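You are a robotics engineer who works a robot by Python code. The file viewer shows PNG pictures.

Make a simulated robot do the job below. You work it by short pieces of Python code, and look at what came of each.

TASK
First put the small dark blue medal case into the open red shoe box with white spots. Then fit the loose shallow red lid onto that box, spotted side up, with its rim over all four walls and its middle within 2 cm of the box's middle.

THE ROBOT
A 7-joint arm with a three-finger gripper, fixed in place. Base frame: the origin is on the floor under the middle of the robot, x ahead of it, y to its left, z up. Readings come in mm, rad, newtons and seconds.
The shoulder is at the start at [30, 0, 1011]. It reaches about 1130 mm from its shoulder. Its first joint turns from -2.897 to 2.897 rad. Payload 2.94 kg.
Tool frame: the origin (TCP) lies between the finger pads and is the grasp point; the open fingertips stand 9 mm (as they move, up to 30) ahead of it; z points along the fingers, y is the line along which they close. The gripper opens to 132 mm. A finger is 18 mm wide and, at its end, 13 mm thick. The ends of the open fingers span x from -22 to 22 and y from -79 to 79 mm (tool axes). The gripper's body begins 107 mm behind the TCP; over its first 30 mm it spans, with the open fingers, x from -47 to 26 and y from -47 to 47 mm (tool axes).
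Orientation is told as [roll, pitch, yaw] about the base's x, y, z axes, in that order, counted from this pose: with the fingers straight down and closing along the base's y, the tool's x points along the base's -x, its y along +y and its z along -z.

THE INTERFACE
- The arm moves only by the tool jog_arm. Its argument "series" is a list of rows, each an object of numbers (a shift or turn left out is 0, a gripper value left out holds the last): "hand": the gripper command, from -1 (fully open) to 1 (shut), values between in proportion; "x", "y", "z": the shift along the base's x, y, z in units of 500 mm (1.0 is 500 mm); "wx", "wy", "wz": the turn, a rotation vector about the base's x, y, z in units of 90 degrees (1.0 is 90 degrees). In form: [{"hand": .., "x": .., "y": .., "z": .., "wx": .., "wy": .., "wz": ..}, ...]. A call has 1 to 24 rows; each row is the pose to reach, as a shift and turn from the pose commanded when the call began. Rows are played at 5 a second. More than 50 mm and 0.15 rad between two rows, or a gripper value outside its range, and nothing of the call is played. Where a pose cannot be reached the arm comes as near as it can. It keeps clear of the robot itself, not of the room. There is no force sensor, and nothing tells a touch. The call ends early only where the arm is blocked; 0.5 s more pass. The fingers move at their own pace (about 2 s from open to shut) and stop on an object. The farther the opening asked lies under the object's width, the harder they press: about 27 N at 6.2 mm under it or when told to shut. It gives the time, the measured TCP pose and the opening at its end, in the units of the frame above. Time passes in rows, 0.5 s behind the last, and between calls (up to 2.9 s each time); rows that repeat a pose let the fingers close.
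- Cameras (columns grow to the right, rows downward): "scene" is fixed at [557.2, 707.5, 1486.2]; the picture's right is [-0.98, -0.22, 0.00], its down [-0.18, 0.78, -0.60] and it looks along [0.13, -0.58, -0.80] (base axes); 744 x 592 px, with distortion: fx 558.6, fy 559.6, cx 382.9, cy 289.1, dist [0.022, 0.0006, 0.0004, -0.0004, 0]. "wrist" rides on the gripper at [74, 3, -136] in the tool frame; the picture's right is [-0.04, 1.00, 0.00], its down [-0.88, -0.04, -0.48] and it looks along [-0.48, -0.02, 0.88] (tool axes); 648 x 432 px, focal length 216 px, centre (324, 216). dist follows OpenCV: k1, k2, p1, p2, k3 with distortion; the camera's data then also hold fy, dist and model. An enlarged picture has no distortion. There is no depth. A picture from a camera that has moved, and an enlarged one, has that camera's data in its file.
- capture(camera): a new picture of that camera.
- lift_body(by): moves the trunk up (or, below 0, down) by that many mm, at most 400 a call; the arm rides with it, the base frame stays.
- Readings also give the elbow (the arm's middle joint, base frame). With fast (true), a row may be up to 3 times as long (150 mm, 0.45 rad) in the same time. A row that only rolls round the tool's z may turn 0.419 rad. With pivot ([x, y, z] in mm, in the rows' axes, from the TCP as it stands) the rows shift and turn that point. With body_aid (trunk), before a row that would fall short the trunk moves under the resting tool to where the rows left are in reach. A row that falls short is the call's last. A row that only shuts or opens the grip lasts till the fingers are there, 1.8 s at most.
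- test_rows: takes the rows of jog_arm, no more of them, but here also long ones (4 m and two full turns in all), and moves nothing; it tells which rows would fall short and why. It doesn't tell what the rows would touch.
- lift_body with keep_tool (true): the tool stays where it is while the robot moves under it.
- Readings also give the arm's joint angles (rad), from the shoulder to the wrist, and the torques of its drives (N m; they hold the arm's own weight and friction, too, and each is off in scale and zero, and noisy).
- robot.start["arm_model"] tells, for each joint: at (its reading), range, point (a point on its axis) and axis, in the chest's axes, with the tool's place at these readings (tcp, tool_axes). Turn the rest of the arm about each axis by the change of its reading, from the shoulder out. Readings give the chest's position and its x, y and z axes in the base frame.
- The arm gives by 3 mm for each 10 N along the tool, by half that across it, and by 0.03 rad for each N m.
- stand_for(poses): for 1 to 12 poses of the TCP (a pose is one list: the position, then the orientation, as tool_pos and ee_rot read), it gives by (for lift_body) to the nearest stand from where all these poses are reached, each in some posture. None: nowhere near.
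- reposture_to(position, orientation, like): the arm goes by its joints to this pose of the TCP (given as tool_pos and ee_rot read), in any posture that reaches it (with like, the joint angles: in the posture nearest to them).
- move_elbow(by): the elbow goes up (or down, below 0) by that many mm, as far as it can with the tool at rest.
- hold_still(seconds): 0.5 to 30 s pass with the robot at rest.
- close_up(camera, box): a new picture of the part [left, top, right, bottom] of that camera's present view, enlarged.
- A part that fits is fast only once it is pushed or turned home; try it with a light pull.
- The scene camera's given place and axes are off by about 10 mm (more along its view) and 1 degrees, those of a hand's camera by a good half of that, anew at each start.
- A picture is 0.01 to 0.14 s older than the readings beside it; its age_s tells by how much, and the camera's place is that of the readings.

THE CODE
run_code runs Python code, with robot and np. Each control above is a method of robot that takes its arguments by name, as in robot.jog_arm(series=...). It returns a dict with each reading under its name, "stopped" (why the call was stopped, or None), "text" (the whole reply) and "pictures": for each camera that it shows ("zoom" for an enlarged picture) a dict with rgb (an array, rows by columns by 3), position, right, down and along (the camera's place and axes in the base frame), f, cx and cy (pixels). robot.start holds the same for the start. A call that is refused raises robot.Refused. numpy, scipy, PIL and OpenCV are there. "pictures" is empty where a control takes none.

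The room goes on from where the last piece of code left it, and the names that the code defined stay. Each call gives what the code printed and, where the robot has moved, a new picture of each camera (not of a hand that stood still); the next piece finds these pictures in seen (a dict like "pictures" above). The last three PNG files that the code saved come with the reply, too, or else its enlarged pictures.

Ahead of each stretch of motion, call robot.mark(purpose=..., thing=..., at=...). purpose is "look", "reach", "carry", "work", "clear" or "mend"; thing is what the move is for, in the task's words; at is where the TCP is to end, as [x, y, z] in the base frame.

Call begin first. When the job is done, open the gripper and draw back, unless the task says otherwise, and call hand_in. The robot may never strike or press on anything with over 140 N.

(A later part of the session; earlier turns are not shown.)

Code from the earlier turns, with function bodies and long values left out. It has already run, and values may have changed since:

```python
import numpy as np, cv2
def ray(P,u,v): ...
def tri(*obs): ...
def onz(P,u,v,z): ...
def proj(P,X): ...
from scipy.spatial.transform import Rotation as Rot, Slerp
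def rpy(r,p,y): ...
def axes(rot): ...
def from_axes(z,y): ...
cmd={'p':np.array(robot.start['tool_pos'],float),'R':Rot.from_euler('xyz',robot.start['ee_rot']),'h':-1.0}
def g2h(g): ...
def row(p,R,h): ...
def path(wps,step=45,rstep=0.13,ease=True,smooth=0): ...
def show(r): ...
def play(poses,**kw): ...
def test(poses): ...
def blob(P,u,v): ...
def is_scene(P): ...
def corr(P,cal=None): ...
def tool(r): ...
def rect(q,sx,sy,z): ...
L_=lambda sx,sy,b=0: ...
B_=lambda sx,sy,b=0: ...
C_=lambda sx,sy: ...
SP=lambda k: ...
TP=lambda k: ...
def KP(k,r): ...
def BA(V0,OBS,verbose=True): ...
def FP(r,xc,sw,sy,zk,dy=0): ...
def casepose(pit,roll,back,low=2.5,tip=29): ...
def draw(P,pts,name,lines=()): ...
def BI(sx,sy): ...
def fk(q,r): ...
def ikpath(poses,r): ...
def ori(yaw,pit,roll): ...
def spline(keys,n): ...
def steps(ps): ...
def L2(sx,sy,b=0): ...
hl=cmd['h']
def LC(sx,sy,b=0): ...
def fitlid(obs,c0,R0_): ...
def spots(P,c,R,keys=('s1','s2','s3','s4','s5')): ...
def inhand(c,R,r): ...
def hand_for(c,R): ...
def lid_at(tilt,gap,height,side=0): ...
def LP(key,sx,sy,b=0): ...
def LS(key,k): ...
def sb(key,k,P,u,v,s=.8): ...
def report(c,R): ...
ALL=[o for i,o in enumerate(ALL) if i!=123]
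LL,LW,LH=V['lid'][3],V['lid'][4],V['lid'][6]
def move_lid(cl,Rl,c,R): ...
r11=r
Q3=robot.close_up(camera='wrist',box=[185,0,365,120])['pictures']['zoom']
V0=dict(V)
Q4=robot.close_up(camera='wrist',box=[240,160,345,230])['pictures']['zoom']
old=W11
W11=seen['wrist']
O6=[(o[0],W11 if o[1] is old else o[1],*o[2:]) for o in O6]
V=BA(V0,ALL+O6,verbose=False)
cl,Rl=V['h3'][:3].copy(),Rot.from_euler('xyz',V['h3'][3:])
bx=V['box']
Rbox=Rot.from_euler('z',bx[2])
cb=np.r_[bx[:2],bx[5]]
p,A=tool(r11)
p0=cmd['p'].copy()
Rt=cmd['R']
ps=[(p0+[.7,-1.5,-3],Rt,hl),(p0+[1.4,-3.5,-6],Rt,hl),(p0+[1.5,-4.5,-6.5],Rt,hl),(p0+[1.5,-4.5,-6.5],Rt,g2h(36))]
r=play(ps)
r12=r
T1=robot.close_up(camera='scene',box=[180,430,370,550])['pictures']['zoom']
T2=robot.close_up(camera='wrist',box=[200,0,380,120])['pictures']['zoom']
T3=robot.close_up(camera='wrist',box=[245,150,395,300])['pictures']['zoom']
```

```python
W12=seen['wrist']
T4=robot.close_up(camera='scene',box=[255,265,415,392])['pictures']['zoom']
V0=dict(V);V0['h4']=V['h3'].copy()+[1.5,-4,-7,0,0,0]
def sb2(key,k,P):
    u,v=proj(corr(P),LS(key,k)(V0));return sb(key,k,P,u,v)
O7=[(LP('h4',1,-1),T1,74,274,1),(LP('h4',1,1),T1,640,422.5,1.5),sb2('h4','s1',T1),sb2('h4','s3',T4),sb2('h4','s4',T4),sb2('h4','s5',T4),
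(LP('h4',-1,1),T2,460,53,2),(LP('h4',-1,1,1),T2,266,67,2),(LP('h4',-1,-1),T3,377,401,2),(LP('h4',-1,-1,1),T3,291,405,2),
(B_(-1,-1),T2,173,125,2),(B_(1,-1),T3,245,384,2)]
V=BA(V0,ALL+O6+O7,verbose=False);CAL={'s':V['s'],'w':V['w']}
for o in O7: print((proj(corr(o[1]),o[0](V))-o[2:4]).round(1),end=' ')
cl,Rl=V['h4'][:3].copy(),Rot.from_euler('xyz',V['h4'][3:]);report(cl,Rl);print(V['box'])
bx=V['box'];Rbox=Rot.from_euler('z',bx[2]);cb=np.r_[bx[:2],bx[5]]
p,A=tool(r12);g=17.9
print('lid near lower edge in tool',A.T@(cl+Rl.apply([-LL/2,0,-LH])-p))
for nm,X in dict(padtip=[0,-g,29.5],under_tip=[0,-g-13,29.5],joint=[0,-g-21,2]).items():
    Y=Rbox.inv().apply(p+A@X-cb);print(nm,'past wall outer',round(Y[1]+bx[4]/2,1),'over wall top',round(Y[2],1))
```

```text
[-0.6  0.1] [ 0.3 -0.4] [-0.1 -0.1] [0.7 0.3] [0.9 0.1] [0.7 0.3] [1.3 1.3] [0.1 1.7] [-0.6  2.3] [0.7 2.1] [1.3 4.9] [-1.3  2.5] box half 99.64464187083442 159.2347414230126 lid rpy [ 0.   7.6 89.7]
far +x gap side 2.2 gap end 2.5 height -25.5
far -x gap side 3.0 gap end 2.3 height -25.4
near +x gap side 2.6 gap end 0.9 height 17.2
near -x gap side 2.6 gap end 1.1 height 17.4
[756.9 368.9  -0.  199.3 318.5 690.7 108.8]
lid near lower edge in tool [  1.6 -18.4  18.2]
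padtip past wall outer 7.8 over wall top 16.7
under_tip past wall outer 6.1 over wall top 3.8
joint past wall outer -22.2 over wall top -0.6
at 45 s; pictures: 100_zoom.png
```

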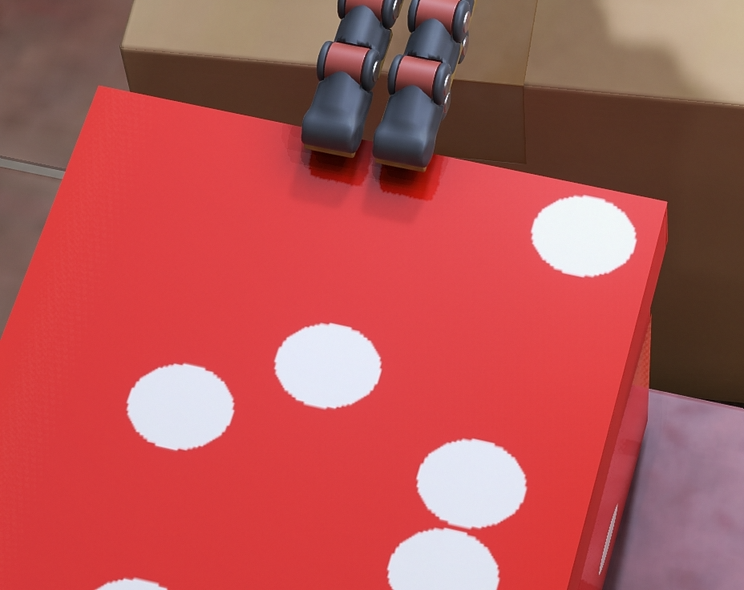

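```python
p0=cmd['p'].copy()
robot.mark(purpose='work',thing='loose shallow red lid',at=[757,178,704])
ps=[(p0+[0,dy,dz],Rt,g2h(g)) for dy,dz,g in [(-3,0,36),(-7,0,36),(-9.5,-.5,36),(-10,-3,42),(-10,-8,52),(-10,-14,62),(-10,-20,72),(-11,-24,82),(-13,-25,88)]]
r=play(ps);r13=r
U1=robot.close_up(camera='scene',box=[180,280,440,560])['pictures']['zoom']
U2=robot.close_up(camera='wrist',box=[200,0,380,120])['pictures']['zoom']
U3=robot.close_up(camera='wrist',box=[245,150,395,300])['pictures']['zoom']
```

```text
t 47.5 stop None pos [756.6, 174.5, 704.7] rot [82.4  0.7 -0.3] gap 88.5
 cmd [756.6 177.8 702.2] [82.6  0.5 -0.4] q [0.126, 1.025, 0.707, 0.625, -1.747, -1.562, 2.351] tq [0.2, -42.42, -22.47, -9.34, 1.38, -1.66, -0.2] elbow [431.6, -51.1, 1006.9]
at 48 s; pictures: scene, wrist, 102_zoom.png, 103_zoom.png, 104_zoom.png
```

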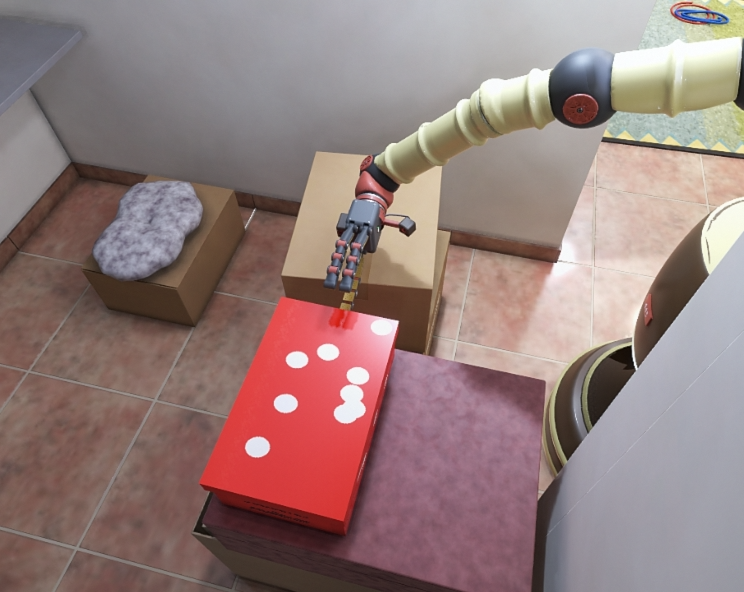

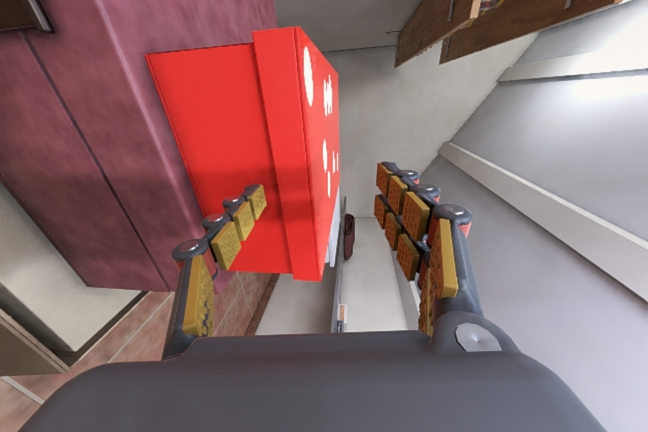

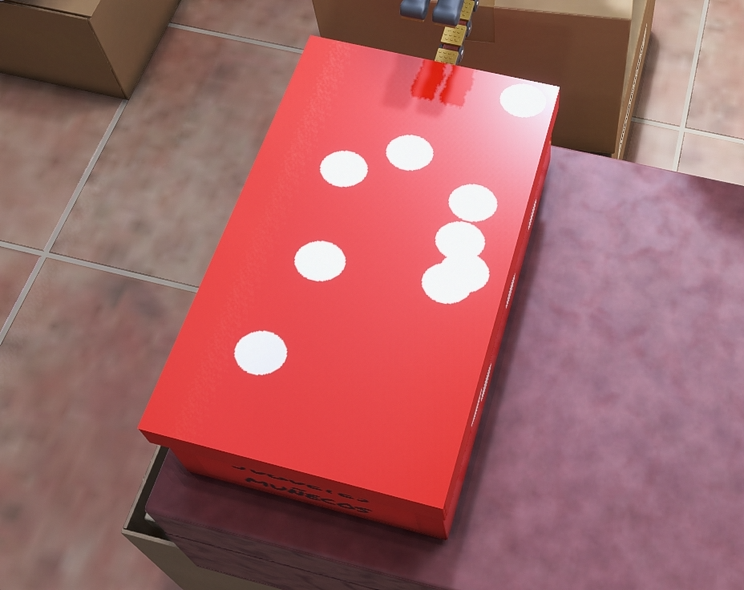

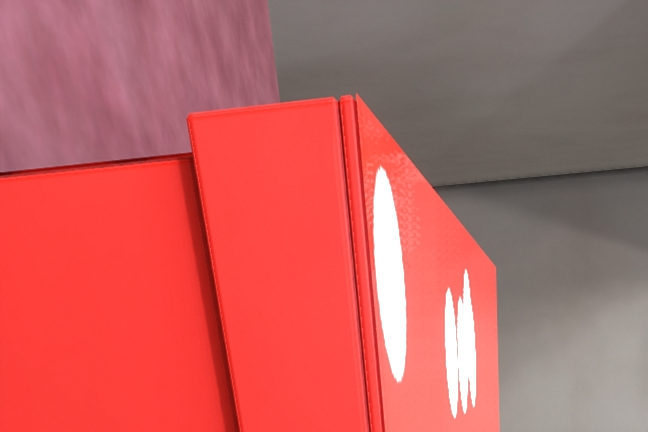

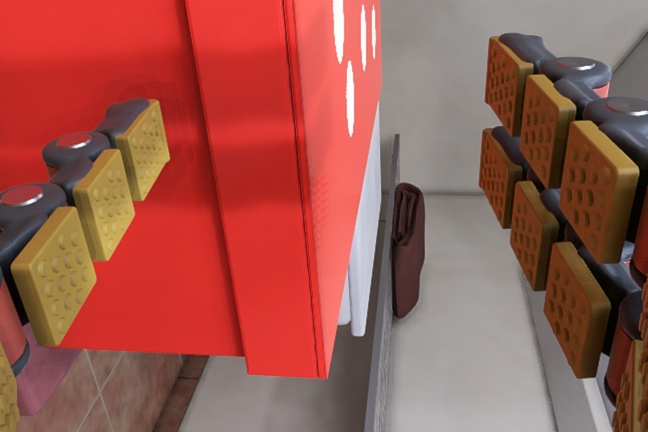

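```python
ob=[(LC(1,-1),U1,138,430,1),(LC(1,1),U1,443,509,1.5),(LC(-1,-1),U1,309,35,1),(LC(-1,1),U1,560,86,1),
(LC(-1,1),U2,353,94,2),(LC(-1,1,1),U2,186,114,2),(LC(-1,-1),U3,328,379,2),(LC(-1,-1,1),U3,247,375,2),(LC(1,1),U2,496,265,2)]
cl,Rl=fitlid(ob,cb+[0,0,3],Rbox*rpy(0,0,90));report(cl,Rl);print('offset from box middle',cl-cb)
if np.linalg.norm((cl-cb)[:2])<6 and abs(cl[2]-cb[2]-2.5)<3:
    robot.mark(purpose='clear',thing='loose shallow red lid',at=[750,85,770])
    p0=cmd['p'].copy()
    r=play(path([(p0+[0,-45,5],Rt,g2h(112)),(p0+[-6,-92,66],Rt,-1)],step=32,smooth=.8))
    X1=robot.close_up(camera='scene',box=[180,280,440,560])['pictures']['zoom']
```

```text
lid [756.98 369.73 693.32] [-0.2   0.04 89.82] sd [0.25 0.33 0.49] [0.17 0.15 0.09] rms 0.71 max 1.2
box half 99.64464187083442 159.2347414230126 lid rpy [-0.2  0.  89.8]
far +x gap side 2.3 gap end 4.3 height -26.8
far -x gap side 2.9 gap end 3.7 height -27.5
near +x gap side 3.2 gap end 2.0 height -26.6
near -x gap side 2.0 gap end 2.6 height -27.3
offset from box middle [0.  0.9 2.7]
t 49.6 stop None pos [750.2, 82.3, 770.5] rot [82.6  0.8 -0.6] gap 132.2
 cmd [750.6  85.8 768.2] [82.6  0.5 -0.4] q [0.25, 0.902, 0.712, 0.672, -1.827, -1.662, 2.403] tq [0.58, -41.58, -23.62, -9.94, 1.42, -1.5, -0.17] elbow [416.5, -98.4, 1051.3]
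at 50 s; pictures: scene, wrist, 107_zoom.png
```

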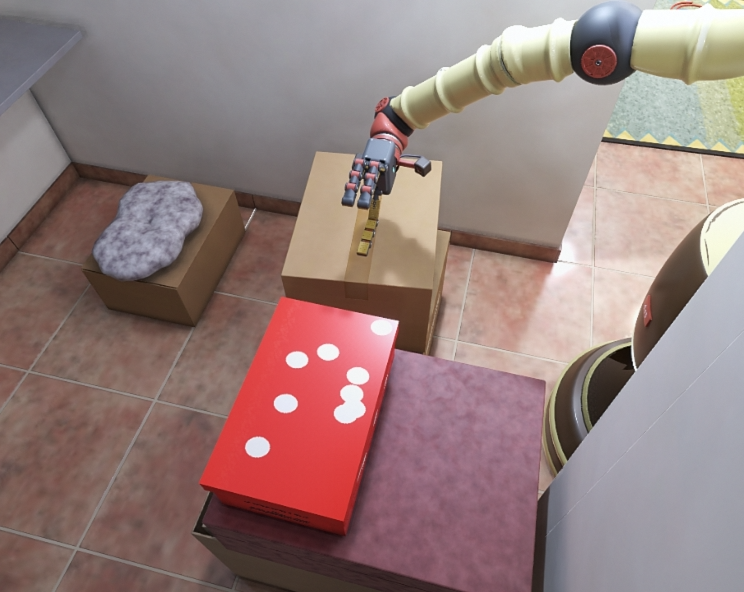

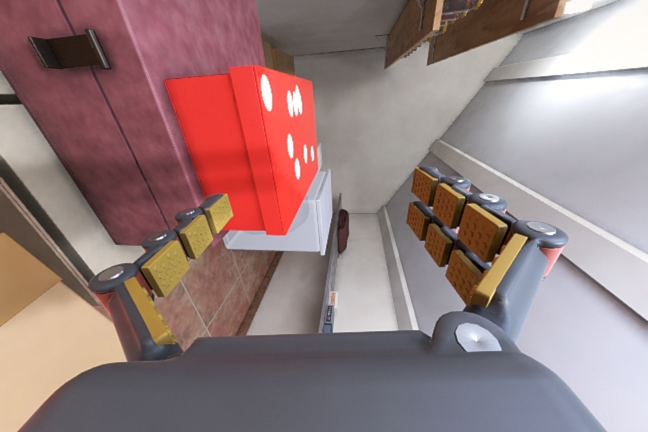

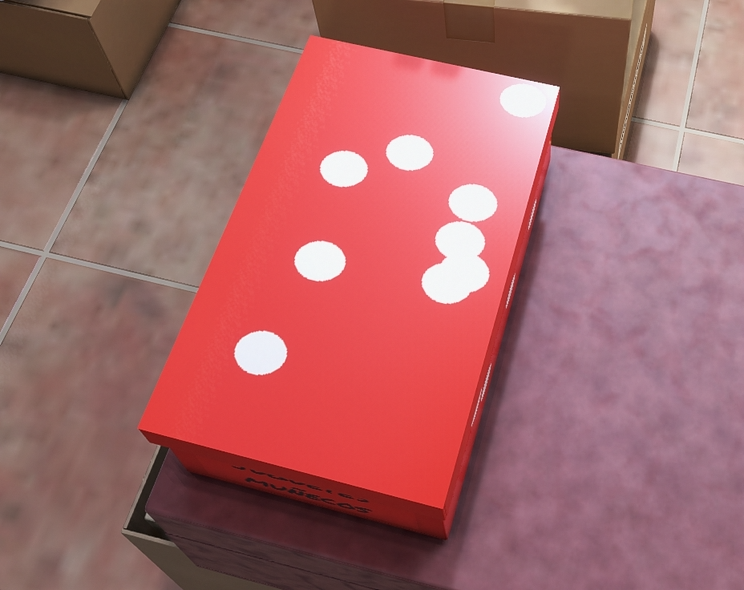

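Request:
hand_in()

```text
Handed in.
```

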